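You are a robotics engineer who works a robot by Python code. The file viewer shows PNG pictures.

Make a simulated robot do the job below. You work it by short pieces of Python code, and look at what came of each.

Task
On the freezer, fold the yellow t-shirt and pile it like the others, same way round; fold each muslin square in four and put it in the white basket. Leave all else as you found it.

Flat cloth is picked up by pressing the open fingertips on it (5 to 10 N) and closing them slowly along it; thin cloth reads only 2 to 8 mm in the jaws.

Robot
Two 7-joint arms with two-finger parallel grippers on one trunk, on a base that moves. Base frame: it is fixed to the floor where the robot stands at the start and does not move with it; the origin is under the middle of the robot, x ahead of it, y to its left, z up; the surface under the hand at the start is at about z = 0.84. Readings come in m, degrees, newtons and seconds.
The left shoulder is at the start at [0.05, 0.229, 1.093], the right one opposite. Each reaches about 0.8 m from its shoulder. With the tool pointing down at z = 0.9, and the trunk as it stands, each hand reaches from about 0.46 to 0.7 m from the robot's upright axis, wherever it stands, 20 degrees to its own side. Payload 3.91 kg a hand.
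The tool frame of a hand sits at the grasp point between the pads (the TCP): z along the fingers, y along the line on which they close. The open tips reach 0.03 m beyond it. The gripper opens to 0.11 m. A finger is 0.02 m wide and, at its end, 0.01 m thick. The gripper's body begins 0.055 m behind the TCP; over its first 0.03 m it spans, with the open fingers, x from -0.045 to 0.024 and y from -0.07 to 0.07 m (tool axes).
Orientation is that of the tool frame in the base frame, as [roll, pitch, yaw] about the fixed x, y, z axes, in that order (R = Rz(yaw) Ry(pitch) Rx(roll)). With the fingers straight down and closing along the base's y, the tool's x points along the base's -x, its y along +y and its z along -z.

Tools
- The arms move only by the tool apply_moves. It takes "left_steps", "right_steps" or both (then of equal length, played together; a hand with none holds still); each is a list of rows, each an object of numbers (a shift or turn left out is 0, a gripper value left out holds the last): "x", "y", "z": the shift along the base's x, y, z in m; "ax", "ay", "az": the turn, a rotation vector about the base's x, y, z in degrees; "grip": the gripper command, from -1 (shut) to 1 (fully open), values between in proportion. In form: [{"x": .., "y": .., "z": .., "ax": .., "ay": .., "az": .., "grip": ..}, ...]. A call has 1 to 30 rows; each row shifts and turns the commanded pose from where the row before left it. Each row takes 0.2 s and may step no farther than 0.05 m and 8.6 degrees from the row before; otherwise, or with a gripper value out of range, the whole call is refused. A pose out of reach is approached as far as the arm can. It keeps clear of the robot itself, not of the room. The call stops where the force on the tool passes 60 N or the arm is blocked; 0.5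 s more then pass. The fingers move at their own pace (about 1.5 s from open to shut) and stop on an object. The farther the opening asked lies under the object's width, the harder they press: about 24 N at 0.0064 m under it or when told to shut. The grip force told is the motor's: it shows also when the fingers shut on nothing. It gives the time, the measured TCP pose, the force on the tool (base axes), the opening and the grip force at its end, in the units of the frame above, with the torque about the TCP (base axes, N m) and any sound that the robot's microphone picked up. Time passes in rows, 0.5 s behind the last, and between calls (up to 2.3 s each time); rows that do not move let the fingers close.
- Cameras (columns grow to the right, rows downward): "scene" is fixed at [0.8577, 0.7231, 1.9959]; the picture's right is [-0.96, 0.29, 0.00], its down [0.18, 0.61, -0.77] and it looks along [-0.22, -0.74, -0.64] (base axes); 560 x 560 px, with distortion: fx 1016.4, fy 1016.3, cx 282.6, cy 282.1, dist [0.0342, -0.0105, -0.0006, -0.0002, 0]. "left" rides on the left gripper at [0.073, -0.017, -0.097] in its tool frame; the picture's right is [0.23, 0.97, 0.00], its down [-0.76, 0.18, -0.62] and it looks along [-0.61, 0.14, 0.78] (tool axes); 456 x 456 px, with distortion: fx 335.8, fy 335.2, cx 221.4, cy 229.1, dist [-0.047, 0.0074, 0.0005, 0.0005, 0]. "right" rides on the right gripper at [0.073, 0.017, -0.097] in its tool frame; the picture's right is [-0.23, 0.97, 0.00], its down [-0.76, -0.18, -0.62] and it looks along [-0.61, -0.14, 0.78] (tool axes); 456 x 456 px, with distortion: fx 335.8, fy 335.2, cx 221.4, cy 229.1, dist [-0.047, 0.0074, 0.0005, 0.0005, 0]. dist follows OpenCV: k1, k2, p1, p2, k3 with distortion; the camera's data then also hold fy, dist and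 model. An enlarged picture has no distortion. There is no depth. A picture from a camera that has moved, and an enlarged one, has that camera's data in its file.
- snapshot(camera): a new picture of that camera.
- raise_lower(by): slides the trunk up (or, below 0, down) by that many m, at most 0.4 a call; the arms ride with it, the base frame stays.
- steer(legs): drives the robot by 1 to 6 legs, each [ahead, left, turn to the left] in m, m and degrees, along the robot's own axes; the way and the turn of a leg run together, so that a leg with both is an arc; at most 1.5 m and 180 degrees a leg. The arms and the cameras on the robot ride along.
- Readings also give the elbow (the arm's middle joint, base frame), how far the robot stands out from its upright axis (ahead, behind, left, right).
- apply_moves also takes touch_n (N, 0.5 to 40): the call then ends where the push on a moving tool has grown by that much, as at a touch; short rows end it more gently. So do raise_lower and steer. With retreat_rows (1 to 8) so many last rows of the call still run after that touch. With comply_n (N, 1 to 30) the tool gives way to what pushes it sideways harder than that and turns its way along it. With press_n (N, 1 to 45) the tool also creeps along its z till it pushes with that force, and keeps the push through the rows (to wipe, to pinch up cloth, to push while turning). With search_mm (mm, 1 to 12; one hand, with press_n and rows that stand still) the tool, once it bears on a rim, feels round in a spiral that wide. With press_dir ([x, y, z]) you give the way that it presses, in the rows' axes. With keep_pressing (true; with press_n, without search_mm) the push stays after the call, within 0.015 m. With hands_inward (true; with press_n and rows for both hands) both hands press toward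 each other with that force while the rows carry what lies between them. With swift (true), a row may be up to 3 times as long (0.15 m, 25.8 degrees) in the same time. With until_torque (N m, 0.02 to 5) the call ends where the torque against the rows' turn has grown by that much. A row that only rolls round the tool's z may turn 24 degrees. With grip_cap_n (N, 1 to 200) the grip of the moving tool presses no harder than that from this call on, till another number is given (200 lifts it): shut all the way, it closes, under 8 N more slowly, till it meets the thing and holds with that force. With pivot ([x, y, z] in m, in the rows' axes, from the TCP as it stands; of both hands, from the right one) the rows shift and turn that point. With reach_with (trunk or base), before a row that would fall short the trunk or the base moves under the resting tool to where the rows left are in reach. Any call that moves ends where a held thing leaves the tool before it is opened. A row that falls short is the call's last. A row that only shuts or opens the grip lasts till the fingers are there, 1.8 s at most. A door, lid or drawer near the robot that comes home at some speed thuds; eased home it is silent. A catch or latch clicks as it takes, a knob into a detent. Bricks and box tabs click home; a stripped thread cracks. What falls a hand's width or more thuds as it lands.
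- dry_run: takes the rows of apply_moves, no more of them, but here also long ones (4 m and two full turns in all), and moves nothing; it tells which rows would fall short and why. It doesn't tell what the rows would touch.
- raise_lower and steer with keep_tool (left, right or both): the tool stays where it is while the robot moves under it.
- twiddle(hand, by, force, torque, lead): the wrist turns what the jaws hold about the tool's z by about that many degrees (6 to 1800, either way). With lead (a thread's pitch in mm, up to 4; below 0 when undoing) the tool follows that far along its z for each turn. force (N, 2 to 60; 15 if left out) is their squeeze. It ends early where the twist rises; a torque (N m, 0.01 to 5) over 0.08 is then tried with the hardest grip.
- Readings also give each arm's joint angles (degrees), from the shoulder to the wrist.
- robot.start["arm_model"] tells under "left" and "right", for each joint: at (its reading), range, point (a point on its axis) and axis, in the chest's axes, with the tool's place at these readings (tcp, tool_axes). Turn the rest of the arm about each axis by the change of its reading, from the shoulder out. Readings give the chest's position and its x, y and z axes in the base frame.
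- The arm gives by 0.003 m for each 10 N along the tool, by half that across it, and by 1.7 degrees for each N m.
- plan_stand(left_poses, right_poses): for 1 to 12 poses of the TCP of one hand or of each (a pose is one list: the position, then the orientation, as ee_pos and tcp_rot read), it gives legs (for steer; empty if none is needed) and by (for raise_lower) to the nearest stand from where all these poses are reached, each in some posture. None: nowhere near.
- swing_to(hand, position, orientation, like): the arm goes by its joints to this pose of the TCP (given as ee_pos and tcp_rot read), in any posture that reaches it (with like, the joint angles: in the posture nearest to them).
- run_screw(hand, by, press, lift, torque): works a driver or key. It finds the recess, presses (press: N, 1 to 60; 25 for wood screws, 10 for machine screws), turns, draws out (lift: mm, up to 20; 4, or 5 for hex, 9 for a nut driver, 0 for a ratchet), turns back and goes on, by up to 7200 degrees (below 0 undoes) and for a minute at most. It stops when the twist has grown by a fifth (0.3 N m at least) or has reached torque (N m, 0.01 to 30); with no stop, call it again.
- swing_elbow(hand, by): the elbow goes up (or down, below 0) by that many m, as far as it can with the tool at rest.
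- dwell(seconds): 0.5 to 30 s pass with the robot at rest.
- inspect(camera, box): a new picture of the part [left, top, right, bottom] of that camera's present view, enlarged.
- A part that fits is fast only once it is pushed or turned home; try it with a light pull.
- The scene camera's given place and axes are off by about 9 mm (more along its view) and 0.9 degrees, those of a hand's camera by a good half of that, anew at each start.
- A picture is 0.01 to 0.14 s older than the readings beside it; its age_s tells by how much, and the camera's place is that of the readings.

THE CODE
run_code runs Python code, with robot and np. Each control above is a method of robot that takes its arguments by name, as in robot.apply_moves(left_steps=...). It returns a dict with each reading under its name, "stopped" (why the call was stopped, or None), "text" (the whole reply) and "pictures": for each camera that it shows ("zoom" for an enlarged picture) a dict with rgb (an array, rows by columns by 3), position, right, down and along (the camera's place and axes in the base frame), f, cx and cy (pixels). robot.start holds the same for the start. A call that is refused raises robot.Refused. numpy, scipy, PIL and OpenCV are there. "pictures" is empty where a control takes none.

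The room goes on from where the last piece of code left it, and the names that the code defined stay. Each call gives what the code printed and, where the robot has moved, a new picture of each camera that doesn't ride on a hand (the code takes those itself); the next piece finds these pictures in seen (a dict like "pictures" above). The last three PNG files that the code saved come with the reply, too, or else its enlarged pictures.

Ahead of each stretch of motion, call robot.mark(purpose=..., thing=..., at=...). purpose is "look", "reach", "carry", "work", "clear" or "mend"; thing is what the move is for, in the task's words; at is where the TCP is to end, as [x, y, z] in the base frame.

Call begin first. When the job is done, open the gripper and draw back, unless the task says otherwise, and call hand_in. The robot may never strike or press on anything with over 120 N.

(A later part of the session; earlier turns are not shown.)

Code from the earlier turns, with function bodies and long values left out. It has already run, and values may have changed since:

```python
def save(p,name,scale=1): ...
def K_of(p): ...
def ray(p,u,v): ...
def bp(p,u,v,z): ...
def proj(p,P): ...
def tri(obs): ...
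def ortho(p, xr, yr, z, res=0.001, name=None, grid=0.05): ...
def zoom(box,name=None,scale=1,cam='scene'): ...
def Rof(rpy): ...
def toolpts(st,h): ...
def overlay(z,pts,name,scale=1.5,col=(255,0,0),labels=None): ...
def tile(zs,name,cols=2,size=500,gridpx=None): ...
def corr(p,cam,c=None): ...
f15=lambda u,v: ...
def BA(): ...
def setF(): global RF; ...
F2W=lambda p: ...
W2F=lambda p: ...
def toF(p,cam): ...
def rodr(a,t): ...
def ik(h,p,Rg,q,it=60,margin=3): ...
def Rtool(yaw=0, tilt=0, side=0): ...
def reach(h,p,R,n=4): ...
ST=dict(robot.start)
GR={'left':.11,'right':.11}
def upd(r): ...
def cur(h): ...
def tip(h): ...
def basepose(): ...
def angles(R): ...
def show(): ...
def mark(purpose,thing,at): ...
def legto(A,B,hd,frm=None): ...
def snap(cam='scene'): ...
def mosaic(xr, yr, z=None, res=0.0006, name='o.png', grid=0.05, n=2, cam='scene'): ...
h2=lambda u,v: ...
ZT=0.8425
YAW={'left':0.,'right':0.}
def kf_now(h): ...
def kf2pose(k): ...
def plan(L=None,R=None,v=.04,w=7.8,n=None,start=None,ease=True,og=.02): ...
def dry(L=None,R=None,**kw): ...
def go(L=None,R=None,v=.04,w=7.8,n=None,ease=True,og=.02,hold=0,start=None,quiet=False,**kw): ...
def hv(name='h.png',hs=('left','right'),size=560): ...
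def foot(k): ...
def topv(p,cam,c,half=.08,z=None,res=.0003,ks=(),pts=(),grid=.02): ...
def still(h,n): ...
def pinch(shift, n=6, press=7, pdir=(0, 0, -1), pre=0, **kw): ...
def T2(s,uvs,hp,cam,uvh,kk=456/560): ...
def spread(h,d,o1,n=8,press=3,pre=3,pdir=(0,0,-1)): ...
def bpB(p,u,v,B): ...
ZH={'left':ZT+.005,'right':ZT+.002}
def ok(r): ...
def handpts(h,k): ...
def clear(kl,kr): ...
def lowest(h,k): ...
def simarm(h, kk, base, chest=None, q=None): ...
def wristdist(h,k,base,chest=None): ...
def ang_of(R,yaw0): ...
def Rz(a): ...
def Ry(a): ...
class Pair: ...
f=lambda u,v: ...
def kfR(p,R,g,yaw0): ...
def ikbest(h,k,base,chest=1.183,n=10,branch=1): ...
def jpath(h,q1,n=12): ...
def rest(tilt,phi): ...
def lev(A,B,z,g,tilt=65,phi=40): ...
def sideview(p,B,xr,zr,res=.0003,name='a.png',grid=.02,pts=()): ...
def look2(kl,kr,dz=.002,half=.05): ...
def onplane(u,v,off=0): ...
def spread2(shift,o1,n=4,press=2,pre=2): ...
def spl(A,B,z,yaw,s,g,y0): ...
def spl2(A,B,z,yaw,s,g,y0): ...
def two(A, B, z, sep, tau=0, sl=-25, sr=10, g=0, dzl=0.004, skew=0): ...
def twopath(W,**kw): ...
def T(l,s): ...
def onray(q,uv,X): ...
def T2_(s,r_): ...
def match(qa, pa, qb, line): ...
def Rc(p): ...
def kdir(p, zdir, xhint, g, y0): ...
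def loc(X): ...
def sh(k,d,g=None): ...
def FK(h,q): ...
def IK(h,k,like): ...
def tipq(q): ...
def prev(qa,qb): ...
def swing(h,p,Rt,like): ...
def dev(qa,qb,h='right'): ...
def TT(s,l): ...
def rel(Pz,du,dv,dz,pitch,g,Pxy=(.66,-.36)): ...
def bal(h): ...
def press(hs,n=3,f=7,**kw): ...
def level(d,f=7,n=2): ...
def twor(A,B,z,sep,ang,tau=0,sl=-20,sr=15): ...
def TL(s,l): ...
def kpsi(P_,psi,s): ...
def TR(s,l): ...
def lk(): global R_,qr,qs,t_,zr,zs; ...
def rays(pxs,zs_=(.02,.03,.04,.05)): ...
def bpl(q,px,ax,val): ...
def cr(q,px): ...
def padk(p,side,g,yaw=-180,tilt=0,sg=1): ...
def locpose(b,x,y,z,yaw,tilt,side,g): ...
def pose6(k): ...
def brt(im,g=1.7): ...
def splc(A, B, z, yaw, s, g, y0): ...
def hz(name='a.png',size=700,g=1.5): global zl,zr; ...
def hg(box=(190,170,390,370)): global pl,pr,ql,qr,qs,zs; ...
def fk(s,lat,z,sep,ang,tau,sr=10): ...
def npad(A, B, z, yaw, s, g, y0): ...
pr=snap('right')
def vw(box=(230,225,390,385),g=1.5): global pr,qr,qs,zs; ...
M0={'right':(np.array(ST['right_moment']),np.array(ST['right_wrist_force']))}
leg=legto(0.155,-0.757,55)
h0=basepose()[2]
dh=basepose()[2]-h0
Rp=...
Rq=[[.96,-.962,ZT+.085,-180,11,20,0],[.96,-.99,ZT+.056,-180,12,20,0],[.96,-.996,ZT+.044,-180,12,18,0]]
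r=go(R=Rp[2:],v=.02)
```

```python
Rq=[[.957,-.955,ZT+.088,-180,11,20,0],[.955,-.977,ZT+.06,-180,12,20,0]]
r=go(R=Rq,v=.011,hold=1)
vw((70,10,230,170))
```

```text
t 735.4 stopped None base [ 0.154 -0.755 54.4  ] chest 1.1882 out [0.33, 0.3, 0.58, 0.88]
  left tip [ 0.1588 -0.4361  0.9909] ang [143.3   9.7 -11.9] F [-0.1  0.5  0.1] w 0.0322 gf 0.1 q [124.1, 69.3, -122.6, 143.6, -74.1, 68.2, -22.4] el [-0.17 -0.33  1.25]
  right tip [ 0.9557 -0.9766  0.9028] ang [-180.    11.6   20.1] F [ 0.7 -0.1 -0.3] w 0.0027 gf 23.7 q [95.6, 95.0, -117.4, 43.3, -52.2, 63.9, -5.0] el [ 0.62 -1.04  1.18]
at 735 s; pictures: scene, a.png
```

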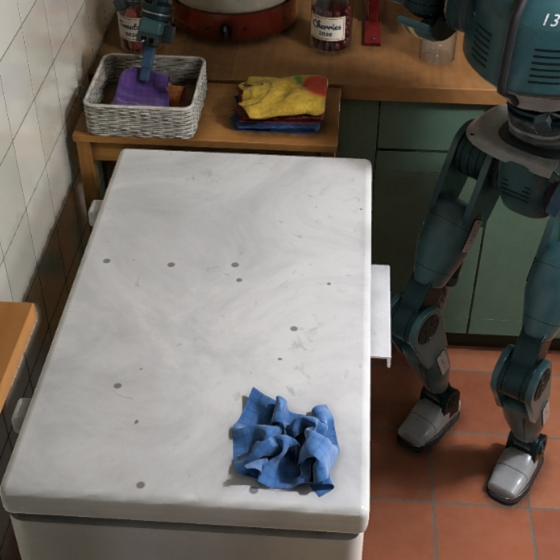

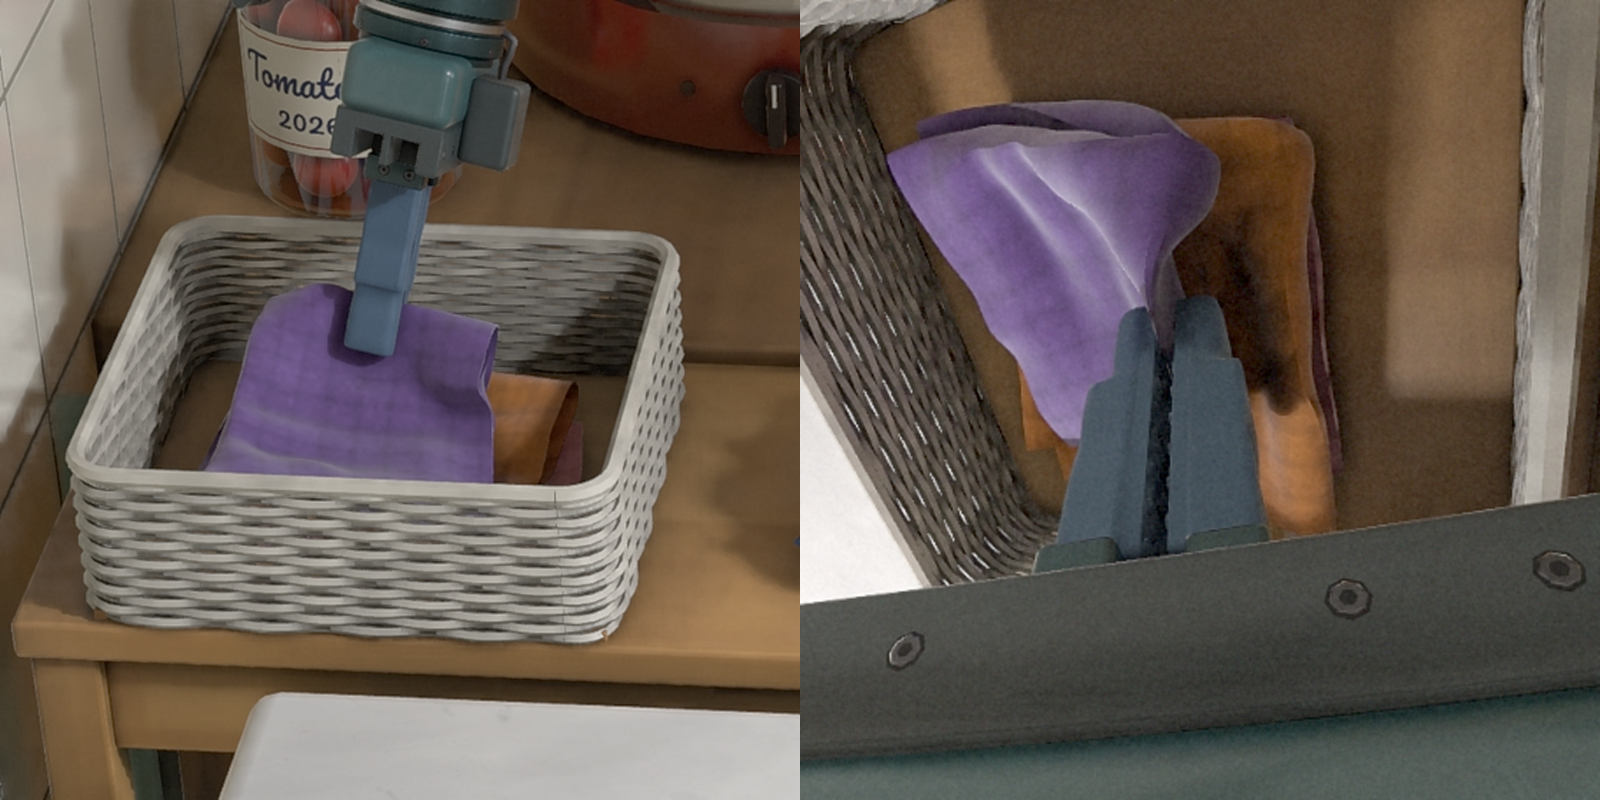

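```python
r=go(R=[[.955,-.990,ZT+.043,-180,12,18,0]],v=.008,quiet=True)
Rp=[[.955,-.998,ZT+.047,-180,12,16,.022],[.955,-1.001,ZT+.07,-180,12,14,.028],[.955,-.99,ZT+.105,-180,11,13,.03],[.95,-.945,ZT+.14,-180,10,12,.03]]
mark('clear','purple muslin square',Rp[-1][:3])
r=go(R=Rp,v=.018,og=.008)
vw((70,10,230,170))
a=topv(pr,'right',(.945,-.945),half=.13,z=ZT+.038,res=.00035,grid=.02); save({'rgb':brt(a,1.5)},'b.png',1)
```

```text
t 739.8 stopped None base [ 0.154 -0.755 54.4  ] chest 1.1881 out [0.34, 0.3, 0.58, 0.85]
  left tip [ 0.1587 -0.4361  0.9909] ang [143.3   9.7 -11.9] F [-0.1  0.5  0.3] w 0.0322 gf 0.0 q [124.1, 69.3, -122.6, 143.6, -74.1, 68.2, -22.4] el [-0.17 -0.33  1.25]
  right tip [ 0.9496 -0.9458  0.9825] ang [179.9  10.1  11.6] F [ 0.6 -0.1 -0.3] w 0.031 gf 0.0 q [101.4, 96.8, -97.4, 56.2, -84.6, 79.9, 14.5] el [ 0.62 -1.04  1.18]
at 740 s; pictures: scene, a.png, b.png
```

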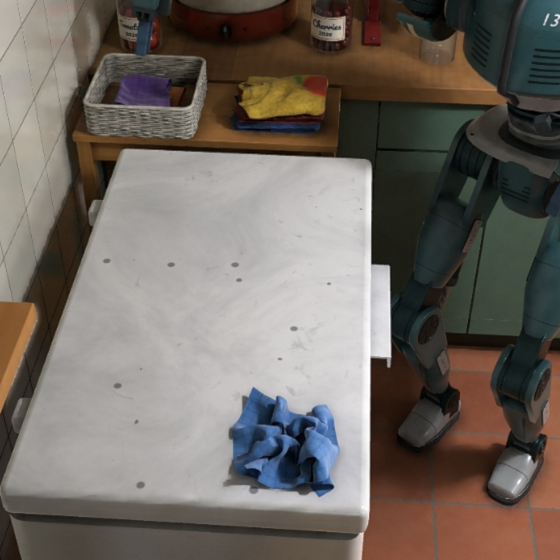

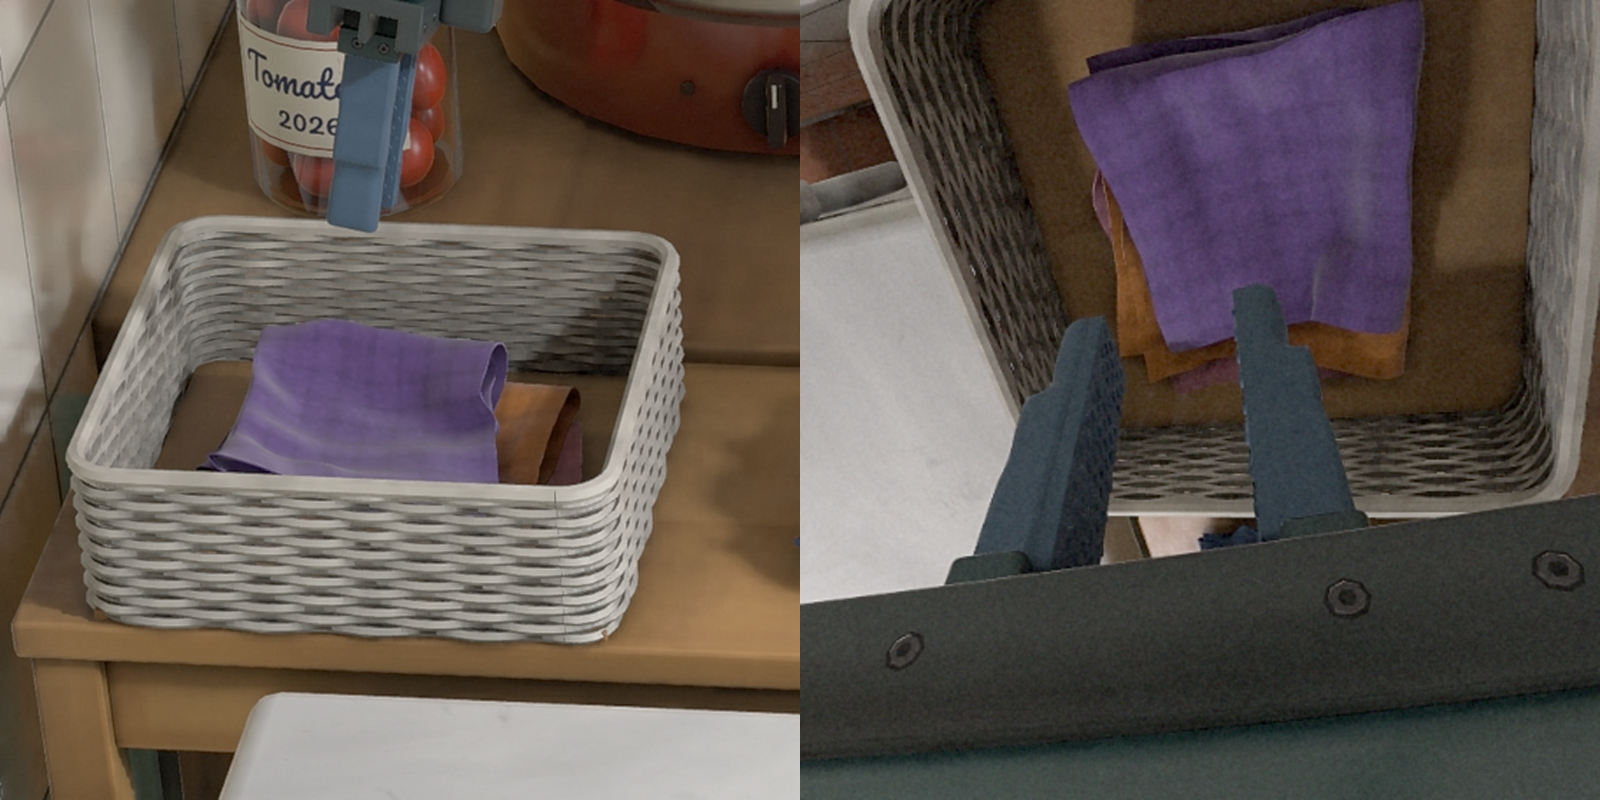

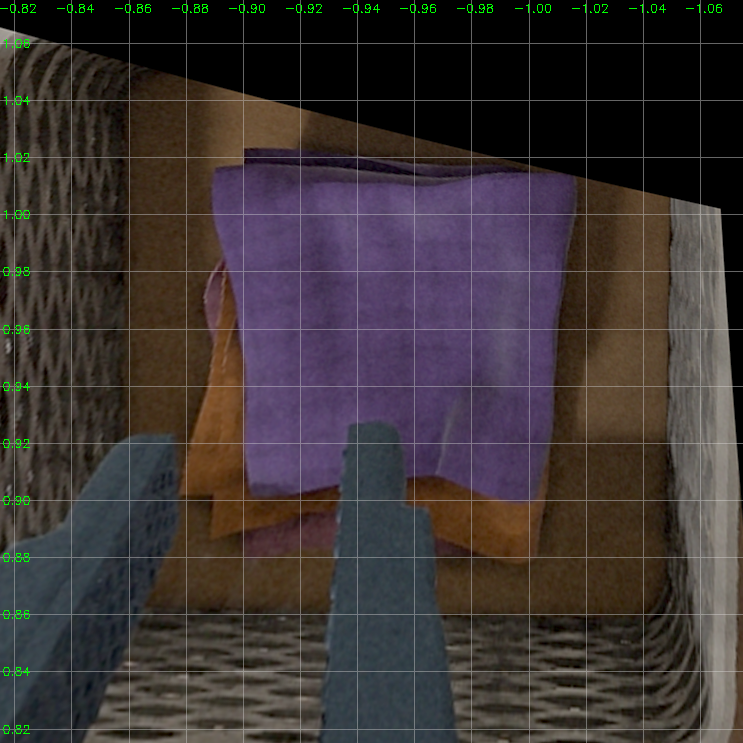

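```python
for nm,s,r_ in (('fold near',(497,343),(1400,322)),('fold far',(265,328),(1422,3)),('trail far',(209,457),(1069,86))):
    X,e=TR(s,r_); print(nm,np.round(X-[0,0,ZT],4),round(e,4))
qb,im=mosaic((.47,.71),(-.135,.125),z=ZT+.003,res=.0003,name=None,grid=.02); save({'rgb':brt(im,1.3)},'o.png',1)
zb=zoom([220,375,350,505]); qb=toF(zb,'scene'); save({'rgb':brt(zb['rgb'],1.3)},'a.png',1.6)
```

```text
fold near [ 0.9049 -1.0027  0.0419] 0.0023
fold far [ 1.0125 -1.017   0.0344] 0.0015
trail far [ 1.0155 -0.8921  0.0411] 0.0001
at 740 s; pictures: o.png, a.png
```

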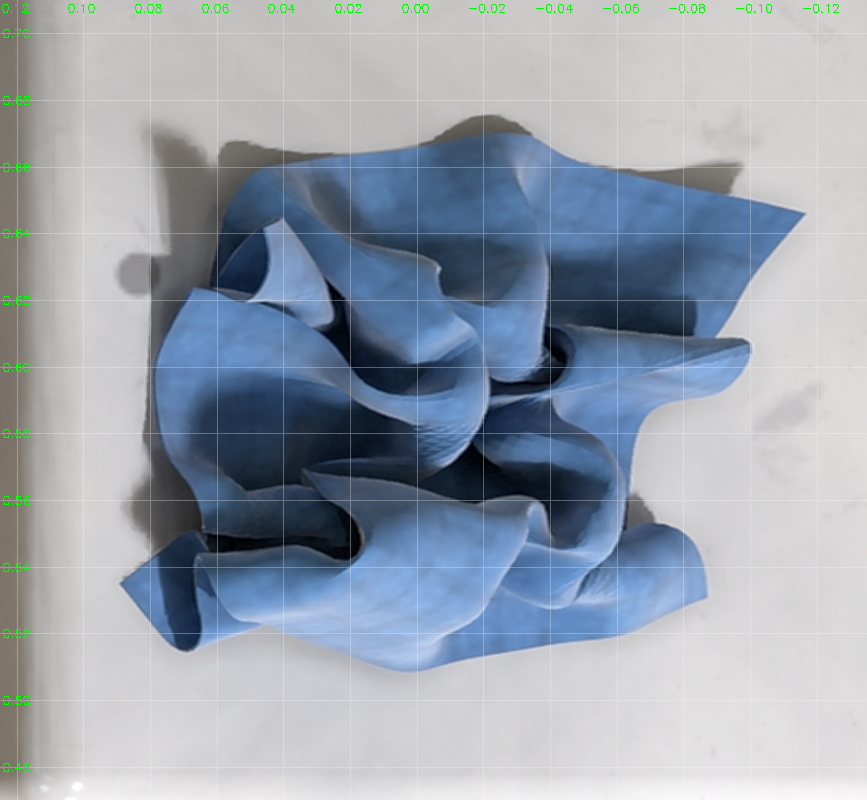

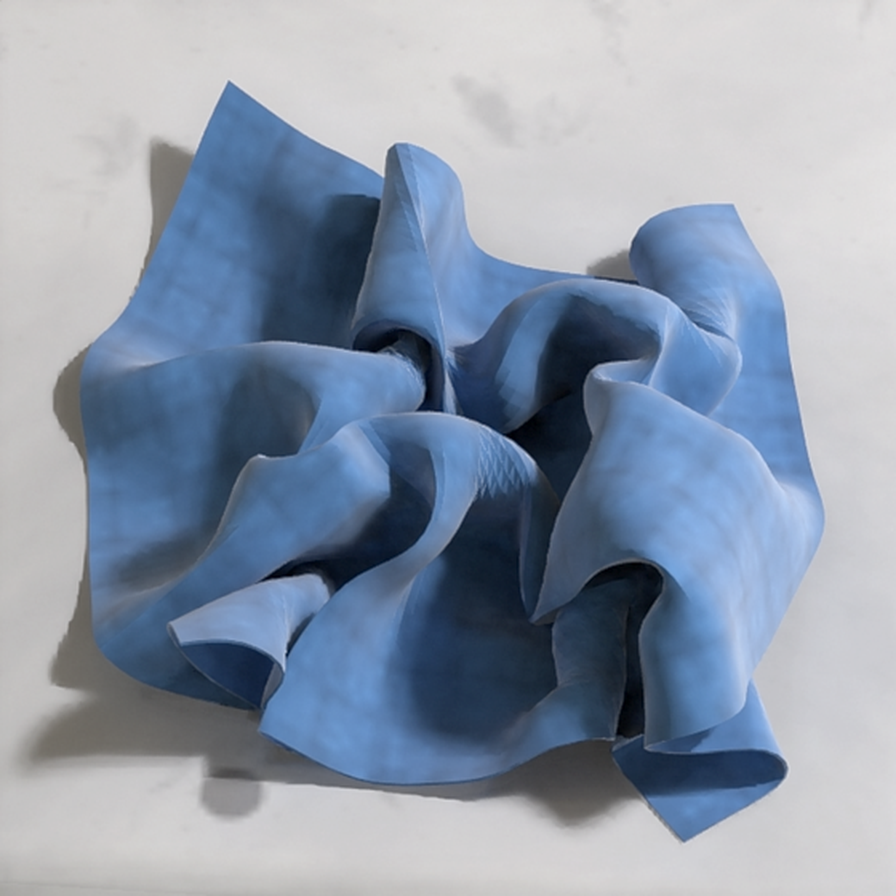

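```python
b=basepose(); kret=locpose(b,.42,-.02,.13,-90,4,18,.034); print(kret.round(3))
Rp=[[.84,-.78,ZT+.165,-135,6,12,.032],[.64,-.55,ZT+.15,-80,0,15,.034],kret]
r=dry(R=Rp,v=.045)
if 'every row' in r['text']:
    mark('clear','purple muslin square',kret[:3])
    r=go(R=Rp,v=.045)
    leg=legto(0.16,-0.115,0); print(leg); h0=basepose()[2]
    mark('reach','blue muslin square',[.58,-.135,ZT+.13])
    r=upd(robot.steer(legs=[leg])); dh=basepose()[2]-h0
    for h in YAW: YAW[h]+=dh
    show(); print(r['stopped'],YAW)
    pl,pr=snap('left'),snap('right'); tile([brt(pl['rgb'],1.4),brt(pr['rgb'],1.4)],'a.png',size=750)
```

```text
[ 4.1500e-01 -4.2600e-01  9.7200e-01 -3.7726e+01 -1.2125e+01  1.3978e+01
  3.4000e-02]
N 20 every row is in reach
t 744.4 stopped None base [ 0.154 -0.755 54.4  ] chest 1.187 out [0.47, 0.3, 0.58, 0.43]
  left tip [ 0.1587 -0.4361  0.9909] ang [143.3   9.7 -11.9] F [0.6 0.2 0.2] w 0.0322 gf 0.2 q [124.2, 69.3, -122.5, 143.6, -73.8, 68.3, -22.4] el [-0.17 -0.33  1.25]
  right tip [ 0.4148 -0.4254  0.9723] ang [-37.9 -12.3  13.7] F [ 0.7 -0.4 -0.5] w 0.0338 gf 0.0 q [94.0, 31.6, -95.7, 109.8, -88.0, 67.1, -11.1] el [ 0.65 -0.71  1.2 ]
[0.3093323104268268, 0.5889219295851408, -54.4]
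t 750.0 stopped None base [ 0.159 -0.12   0.3  ] chest 1.187 out [0.47, 0.3, 0.58, 0.43]
  left tip [0.4226 0.065  0.9907] ang [ 90.5  -4.  -14.8] F [0.6 0.2 0.2] w 0.0322 gf 0.0 q [124.2, 69.3, -122.5, 143.6, -73.8, 68.3, -22.4] el [0.32 0.39 1.25]
  right tip [ 0.5811 -0.1373  0.9723] ang [-90.1   3.6  18. ] F [ 0.3 -0.6 -0.4] w 0.0338 gf 0.1 q [94.0, 31.7, -95.7, 109.9, -88.0, 67.1, -11.1] el [ 0.49 -0.49  1.2 ]
None {'left': np.float64(90.6), 'right': np.float64(-91.82569925681274)}
at 750 s; pictures: scene, a.png
```

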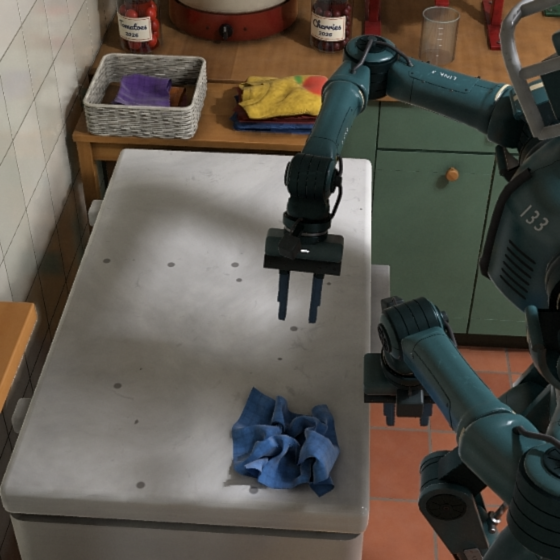

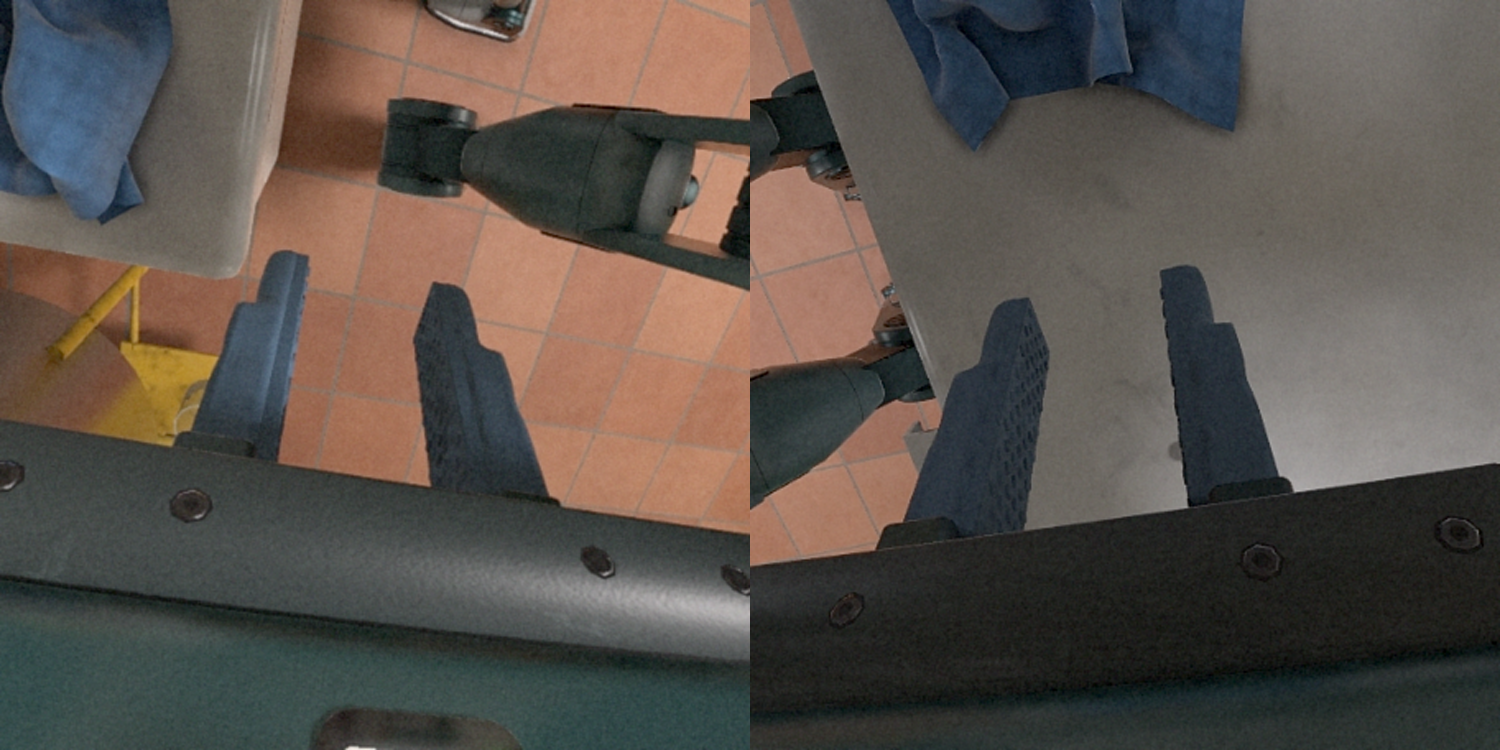

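```python
hL=spl(.515,.075,ZT+.065,0,-25,.034,90); hR=spl(.535,-.075,ZT+.06,0,20,.036,-90)
print(clear(hL,hR)); r=dry([hL],[hR])
mark('reach','blue muslin square',hR[:3])
r=go([hL],[hR],v=.025,hold=2,grip_cap_n=200)
pl,pr=snap('left'),snap('right')
zl=zoom([90,50,270,230],cam='left'); zr=zoom([140,50,320,230],cam='right'); ql=toF(zl,'left'); qr=toF(zr,'right'); print(ql['position'],qr['position'])
tile([brt(zl['rgb'],1.6),brt(zr['rgb'],1.8)],'a.png',size=800)
a=topv(pl,'left',(.545,.06),half=.06,z=ZH['left']+.002,res=.0002,grid=.01); b=topv(pr,'right',(.545,-.06),half=.06,z=ZH['right']+.002,res=.0002,grid=.01)
tile([brt(a,1.6),brt(b,1.8)],'b.png',size=700)
```

```text
0.05797249052544783
N 5 every row is in reach
t 751.6 stopped None base [ 0.159 -0.12   0.3  ] chest 1.1867 out [0.43, 0.3, 0.58, 0.38]
  left tip [0.5145 0.0747 0.907 ] ang [ 89.8   0.1 -25. ] F [0.4 0.1 0.3] w 0.0322 gf 0.0 q [104.2, 67.8, -123.2, 124.2, -79.2, 50.7, -43.2] el [0.34 0.39 1.21]
  right tip [ 0.5343 -0.0748  0.9023] ang [-89.9   0.1  20.2] F [ 0.4 -0.8 -0.2] w 0.0369 gf 0.1 q [85.7, 21.9, -100.0, 109.0, -97.0, 60.2, -1.9] el [ 0.51 -0.45  1.16]
[0.53250764 0.06187742 1.05725678] [ 0.55583602 -0.04572983  1.04799526]
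at 752 s; pictures: scene, a.png, b.png
```

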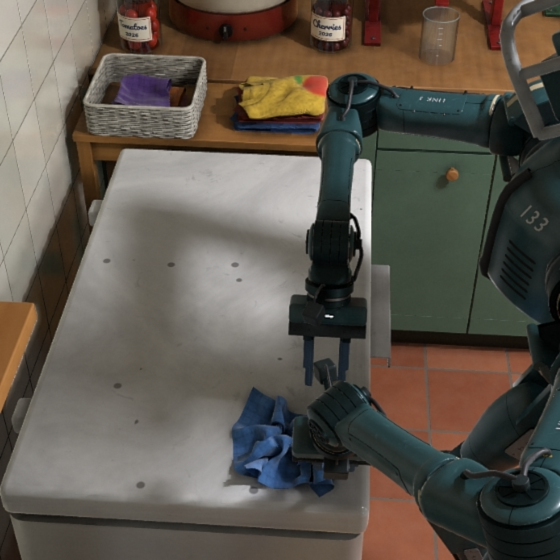

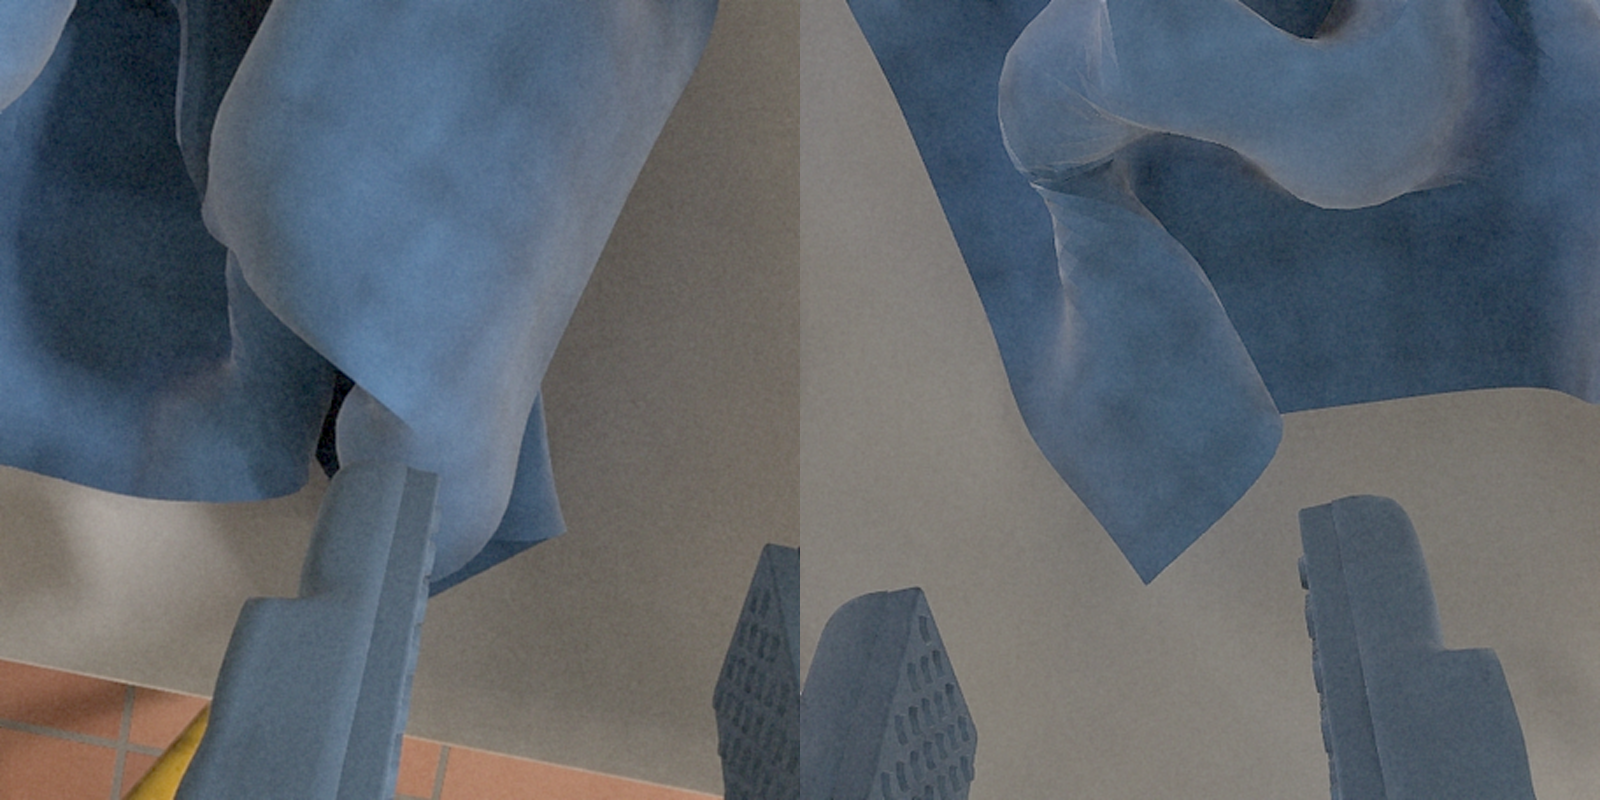

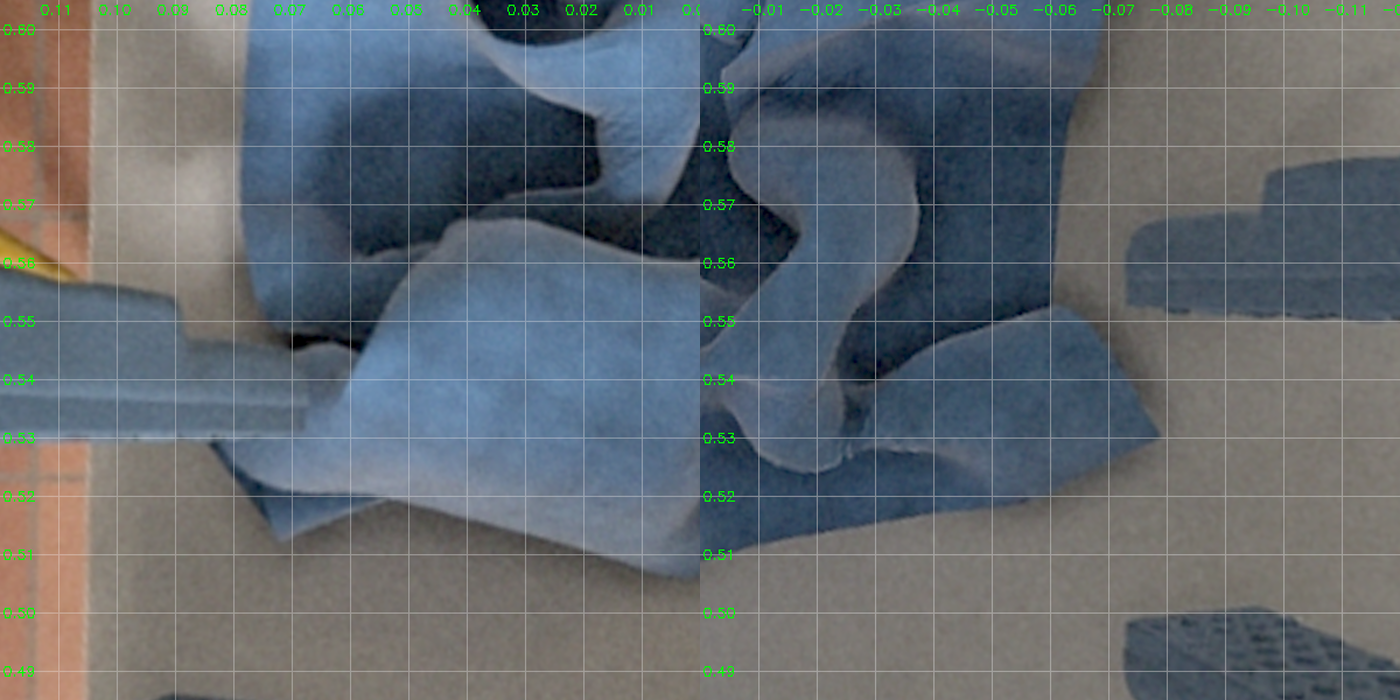

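```python
qs=qb; S=lambda p:(p[0]*800/896,p[1]*800/896)
for nm,s,r_ in (('tip',(734,205),(1146,583)),('nose at hem',(634,245),(1282,425)),('hem kink',(778,285),(1025,425)),('apex',(735,338),(1035,183))):
    X,e=TR(S(s),r_); print('R',nm,np.round(X-[0,0,ZT],4),round(e,4))
zl2=zoom([150,130,250,230],cam='left')
def TL2(s,l):
    X,e=tri([(qs,s[0]*.7,s[1]*.7),(ql,l[0]*.57,l[1]*.57)]); return onray(ql,(l[0]*.57,l[1]*.57),X),e[0]
for nm,s,l in (('curl',(786,770),(565,532)),('overhang tip',(650,750),(432,578)),('overhang near',(740,715),(503,520))):
    X,e=TL2(S(s),l); print('L',nm,np.round(X-[0,0,ZT],4),round(e,4))
print('tip on table',np.round(bpl(qb,(683*560/896,840*560/896),2,ZT+.002)-[0,0,ZT],4))
zs=zoom([300,465,340,505]); tile([brt(zs['rgb'],1.5),brt(zl2['rgb'],1.6)],'a.png',size=700)
for sl,sr in((0,25),(-8,25),(-8,30)):
    print(sl,sr,clear(spl(.52,.091,.853,0,sl,.03,90),splc(.545,-.056,.85,0,sr,.028,-90)))
```

```text
R tip [ 0.5314 -0.0777  0.0123] 0.0004
R nose at hem [ 0.5529 -0.0609  0.0161] 0.0005
R hem kink [ 0.5204 -0.0544  0.0129] 0.0001
R apex [ 0.5302 -0.0278  0.0246] 0.0006
L curl [0.5119 0.0722 0.0069] 0.0014
L overhang tip [0.5293 0.0808 0.0215] 0.0066
L overhang near [0.5217 0.0715 0.0225] 0.0015
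tip on table [0.535  0.0881 0.002 ]
0 25 0.002314895145552165
-8 25 0.0172463672016773
-8 30 0.030864767331512805
at 752 s; pictures: a.png
```

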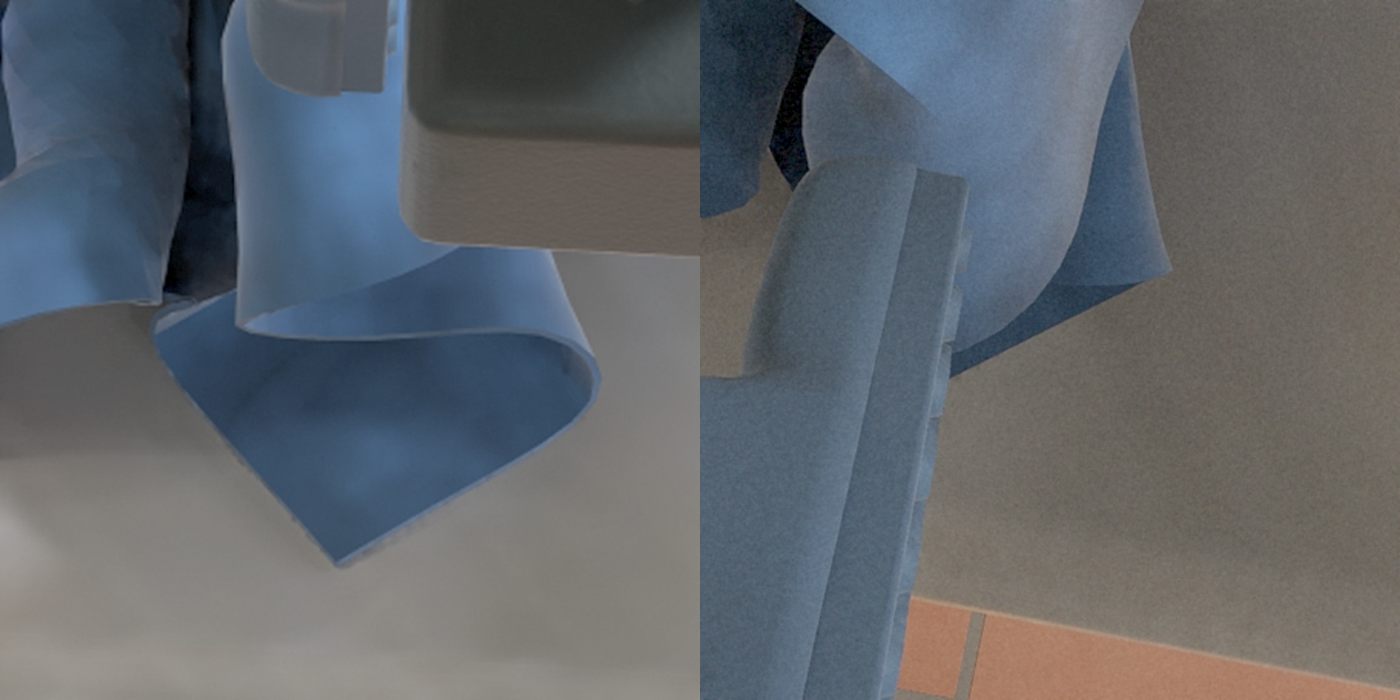

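```python
kR=npad(.5295,-.0565,.8505,0,22,.029,-90); print(kR.round(4),clear(kf_now('left'),kR))
a=topv(pr,'right',(.545,-.06),half=.05,z=ZH['right']+.008,res=.0002,grid=.01,ks=[kR]); save({'rgb':brt(a,1.8)},'b.png',1.3)
mark('reach','blue muslin square',kR[:3])
r=go(R=[sh(kR,[-.001,-.009,.028]),sh(kR,[0,0,.004])],v=.012,hold=2)
M0['right']=(np.array(ST['right_moment']),np.array(ST['right_wrist_force']))
r=go(R=[kR],v=.004,quiet=True)
r=press(['right'],n=4,f=5); show(); o=bal('right'); hz(g=1.8)
```

```text
[ 5.440e-01 -4.770e-02  8.505e-01 -9.000e+01  0.000e+00  2.200e+01
  2.900e-02] 0.05645298383460814
t 753.3 stopped None base [ 0.159 -0.12   0.3  ] chest 1.1867 out [0.44, 0.3, 0.58, 0.36]
  left tip [0.5145 0.075  0.907 ] ang [ 89.9   0.2 -25. ] F [0.3 0.1 0.3] w 0.0322 gf 0.0 q [104.2, 67.8, -123.2, 124.2, -79.3, 50.7, -43.1] el [0.34 0.39 1.21]
  right tip [ 0.5445 -0.0478  0.8547] ang [-90.   -0.1  21.7] F [ 0.3 -0.4 -0.3] w 0.0279 gf 0.2 q [79.9, 16.8, -102.2, 100.9, -101.1, 55.6, -3.9] el [ 0.51 -0.42  1.13]
t 754.9 stopped None base [ 0.159 -0.12   0.3  ] chest 1.187 out [0.44, 0.3, 0.58, 0.36]
  left tip [0.5142 0.0749 0.907 ] ang [ 89.9   0.2 -25. ] F [0.4 0.  0.2] w 0.0322 gf 0.0 q [104.2, 67.8, -123.2, 124.2, -79.3, 50.7, -43.2] el [0.34 0.39 1.21]
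  right tip [ 0.5438 -0.0476  0.8512] ang [-89.9   0.1  22.3] F [-0.4 -1.3  5.6] w 0.0277 gf 0.1 q [79.3, 17.2, -102.4, 101.0, -101.9, 54.7, -3.9] el [ 0.51 -0.42  1.13]
right Fz 5.9 centre of pressure along tool y 0.0131 finger at 0.0195 y [1. 0. 0.]
at 755 s; pictures: scene, b.png, a.png
```

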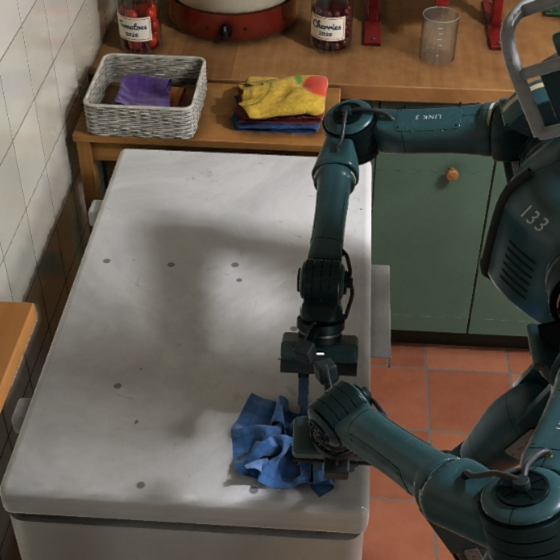

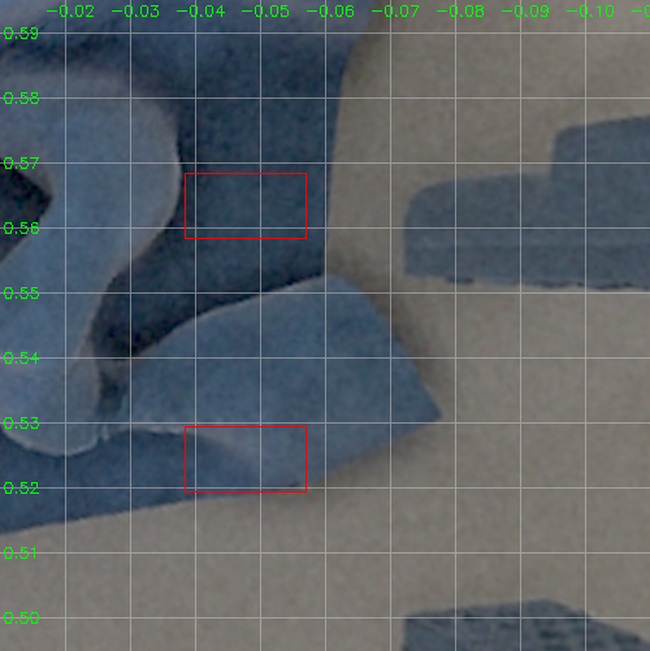

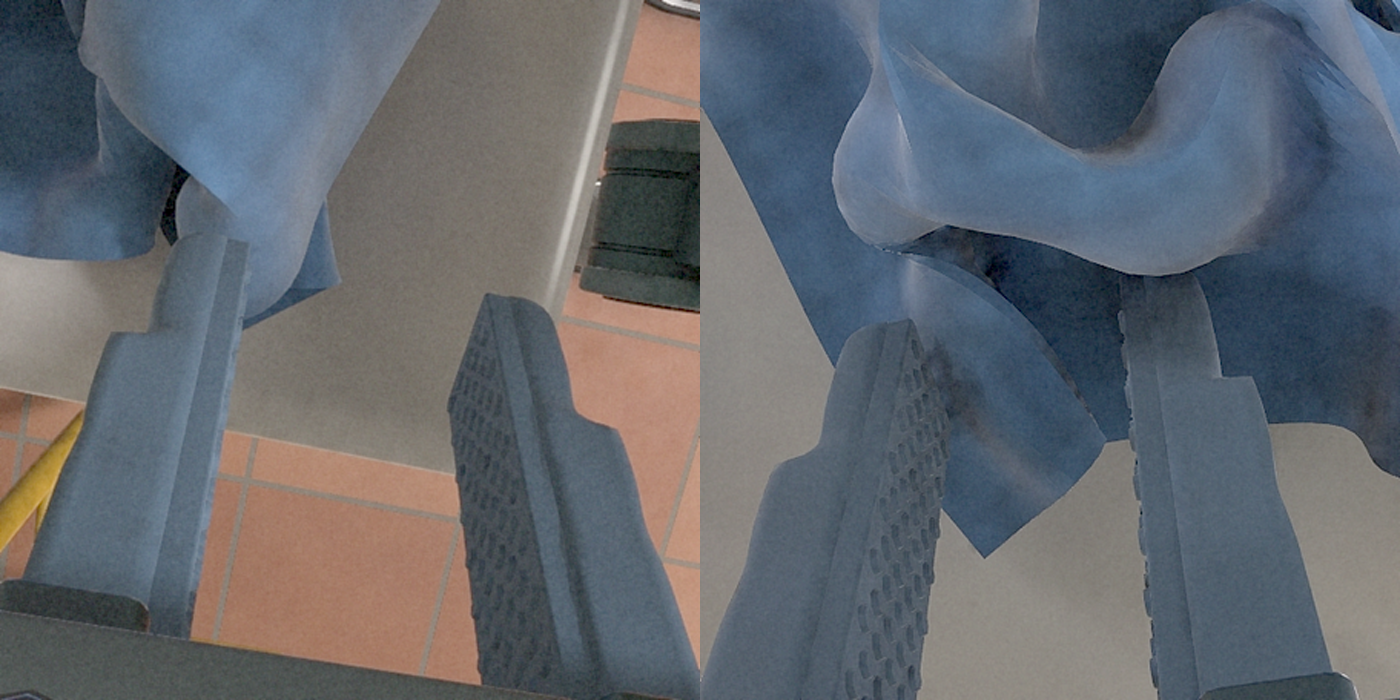

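```python
o=level({'right':.35},f=5,n=1)
def spread(d,f=5,n=6,dirv=(-1,0)):
    out={}
    for h,dg in d.items():
        g0=GR[h]; dw=F2W([dirv[0]*dg/2,dirv[1]*dg/2,0])/n
        out[h+'_steps']=[dict(x=float(dw[0]),y=float(dw[1]),grip=float((g0+dg*(i+1)/n)/.055-1)) for i in range(n)]; GR[h]=g0+dg
    r=upd(robot.apply_moves(**out,press_n=f,press_dir=[0,0,-1])); show(); return r
mark('work','blue muslin square',tip('right')+[-.011,0,0])
r=spread({'right':.022}); bal('right'); hz(g=1.8)
```

```text
right Fz 3.7 centre of pressure along tool y -0.0048 finger at 0.0195 y [1.   0.   0.01]
t 757.4 stopped None base [ 0.159 -0.12   0.3  ] chest 1.1869 out [0.43, 0.3, 0.58, 0.36]
  left tip [0.5144 0.075  0.9071] ang [ 89.9   0.2 -25. ] F [0.2 0.1 0.2] w 0.0322 gf 0.1 q [104.2, 67.8, -123.2, 124.2, -79.3, 50.7, -43.1] el [0.34 0.39 1.21]
  right tip [ 0.5333 -0.0465  0.8511] ang [-89.9   0.6  22.6] F [ 1.1 -0.4  4.4] w 0.0506 gf 0.1 q [79.2, 17.5, -102.8, 103.5, -104.4, 54.5, -0.7] el [ 0.51 -0.42  1.13]
right Fz 4.7 centre of pressure along tool y -0.02 finger at 0.0305 y [ 1.   -0.    0.01]
at 757 s; pictures: scene, a.png
```

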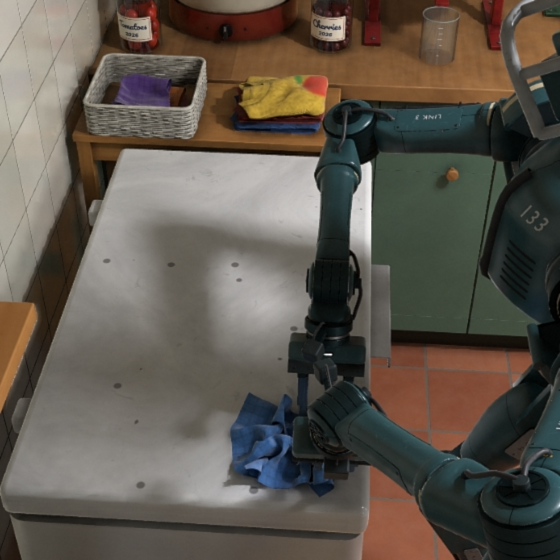

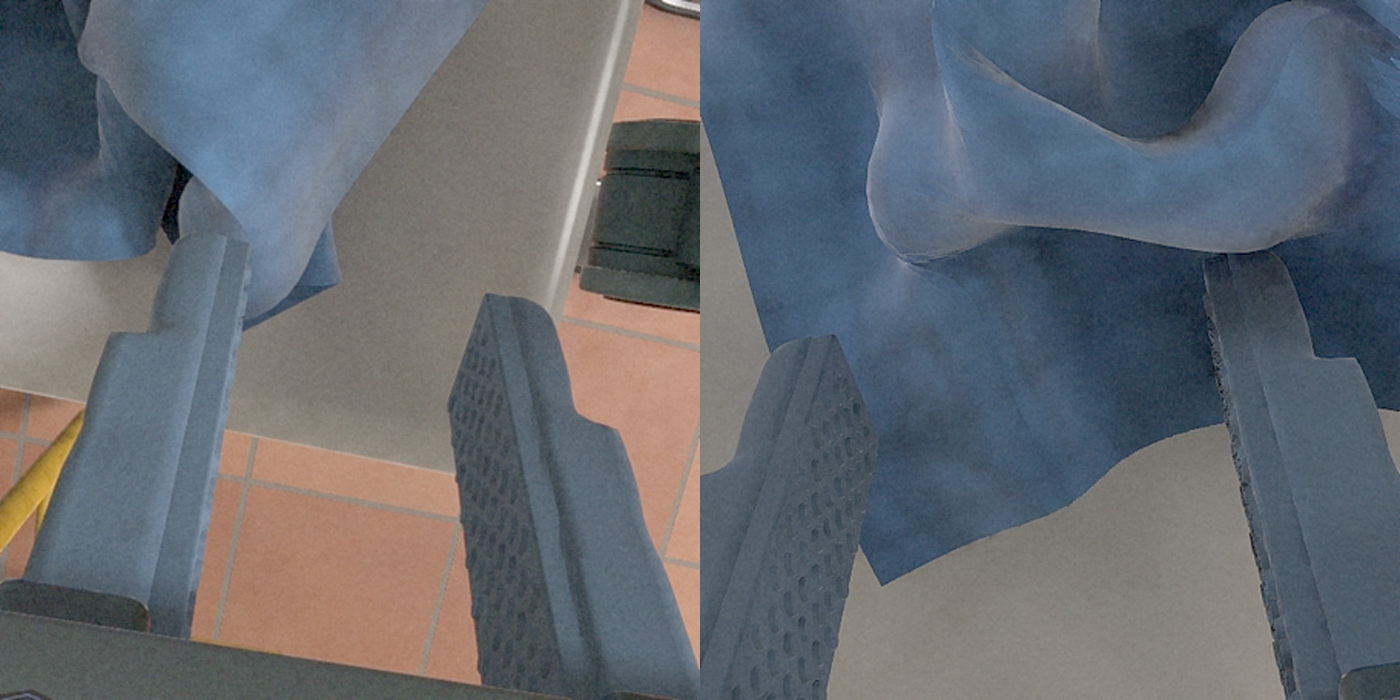

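```python
pr=snap('right')
kR=npad(.5035,-.064,.8505,6,22,.029,-90)
a=topv(pr,'right',(.525,-.055),half=.05,z=ZH['right']+.003,res=.0002,grid=.01,ks=[kR,kf_now('right')]); save({'rgb':brt(a,1.8)},'b.png',1.5)
```

```text
at 757 s; pictures: b.png
```

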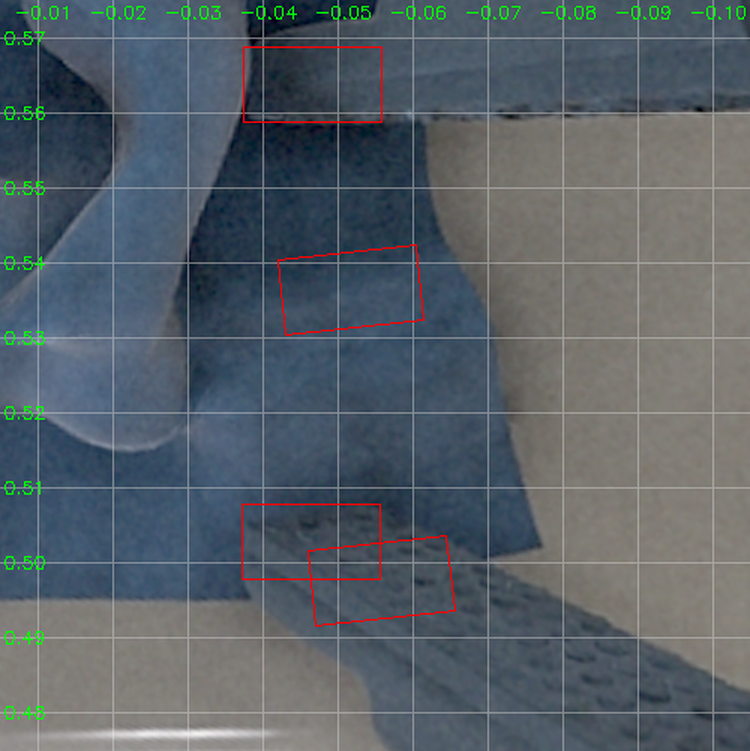

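```python
kn=kf_now('right'); kR=npad(.503,-.0665,.8505,12,22,.029,-90)
mark('reach','blue muslin square',kR[:3])
r=go(R=[sh(kn,[0,-.001,.007]),sh(kR,[0,0,.007]),sh(kR,[0,0,.003])],v=.008,og=.008,hold=2)
M0['right']=(np.array(ST['right_moment']),np.array(ST['right_wrist_force']))
pr=snap('right'); a=topv(pr,'right',(.525,-.055),half=.05,z=ZH['right']+.003,res=.0002,grid=.01,ks=[kR]); save({'rgb':brt(a,1.8)},'b.png',1.5); hz(g=1.8)
```

```text
t 759.1 stopped None base [ 0.159 -0.12   0.3  ] chest 1.1869 out [0.42, 0.3, 0.58, 0.36]
  left tip [0.5145 0.075  0.9071] ang [ 89.9   0.2 -25. ] F [0.4 0.1 0.2] w 0.0322 gf 0.0 q [104.2, 67.8, -123.2, 124.3, -79.3, 50.7, -43.1] el [0.34 0.39 1.21]
  right tip [ 0.5145 -0.0557  0.8514] ang [-79.   -4.3  21.2] F [ 0.2 -0.6  0.1] w 0.0295 gf 0.0 q [79.4, 18.2, -102.8, 104.2, -98.3, 56.1, -15.2] el [ 0.51 -0.43  1.13]
at 759 s; pictures: scene, b.png, a.png
```

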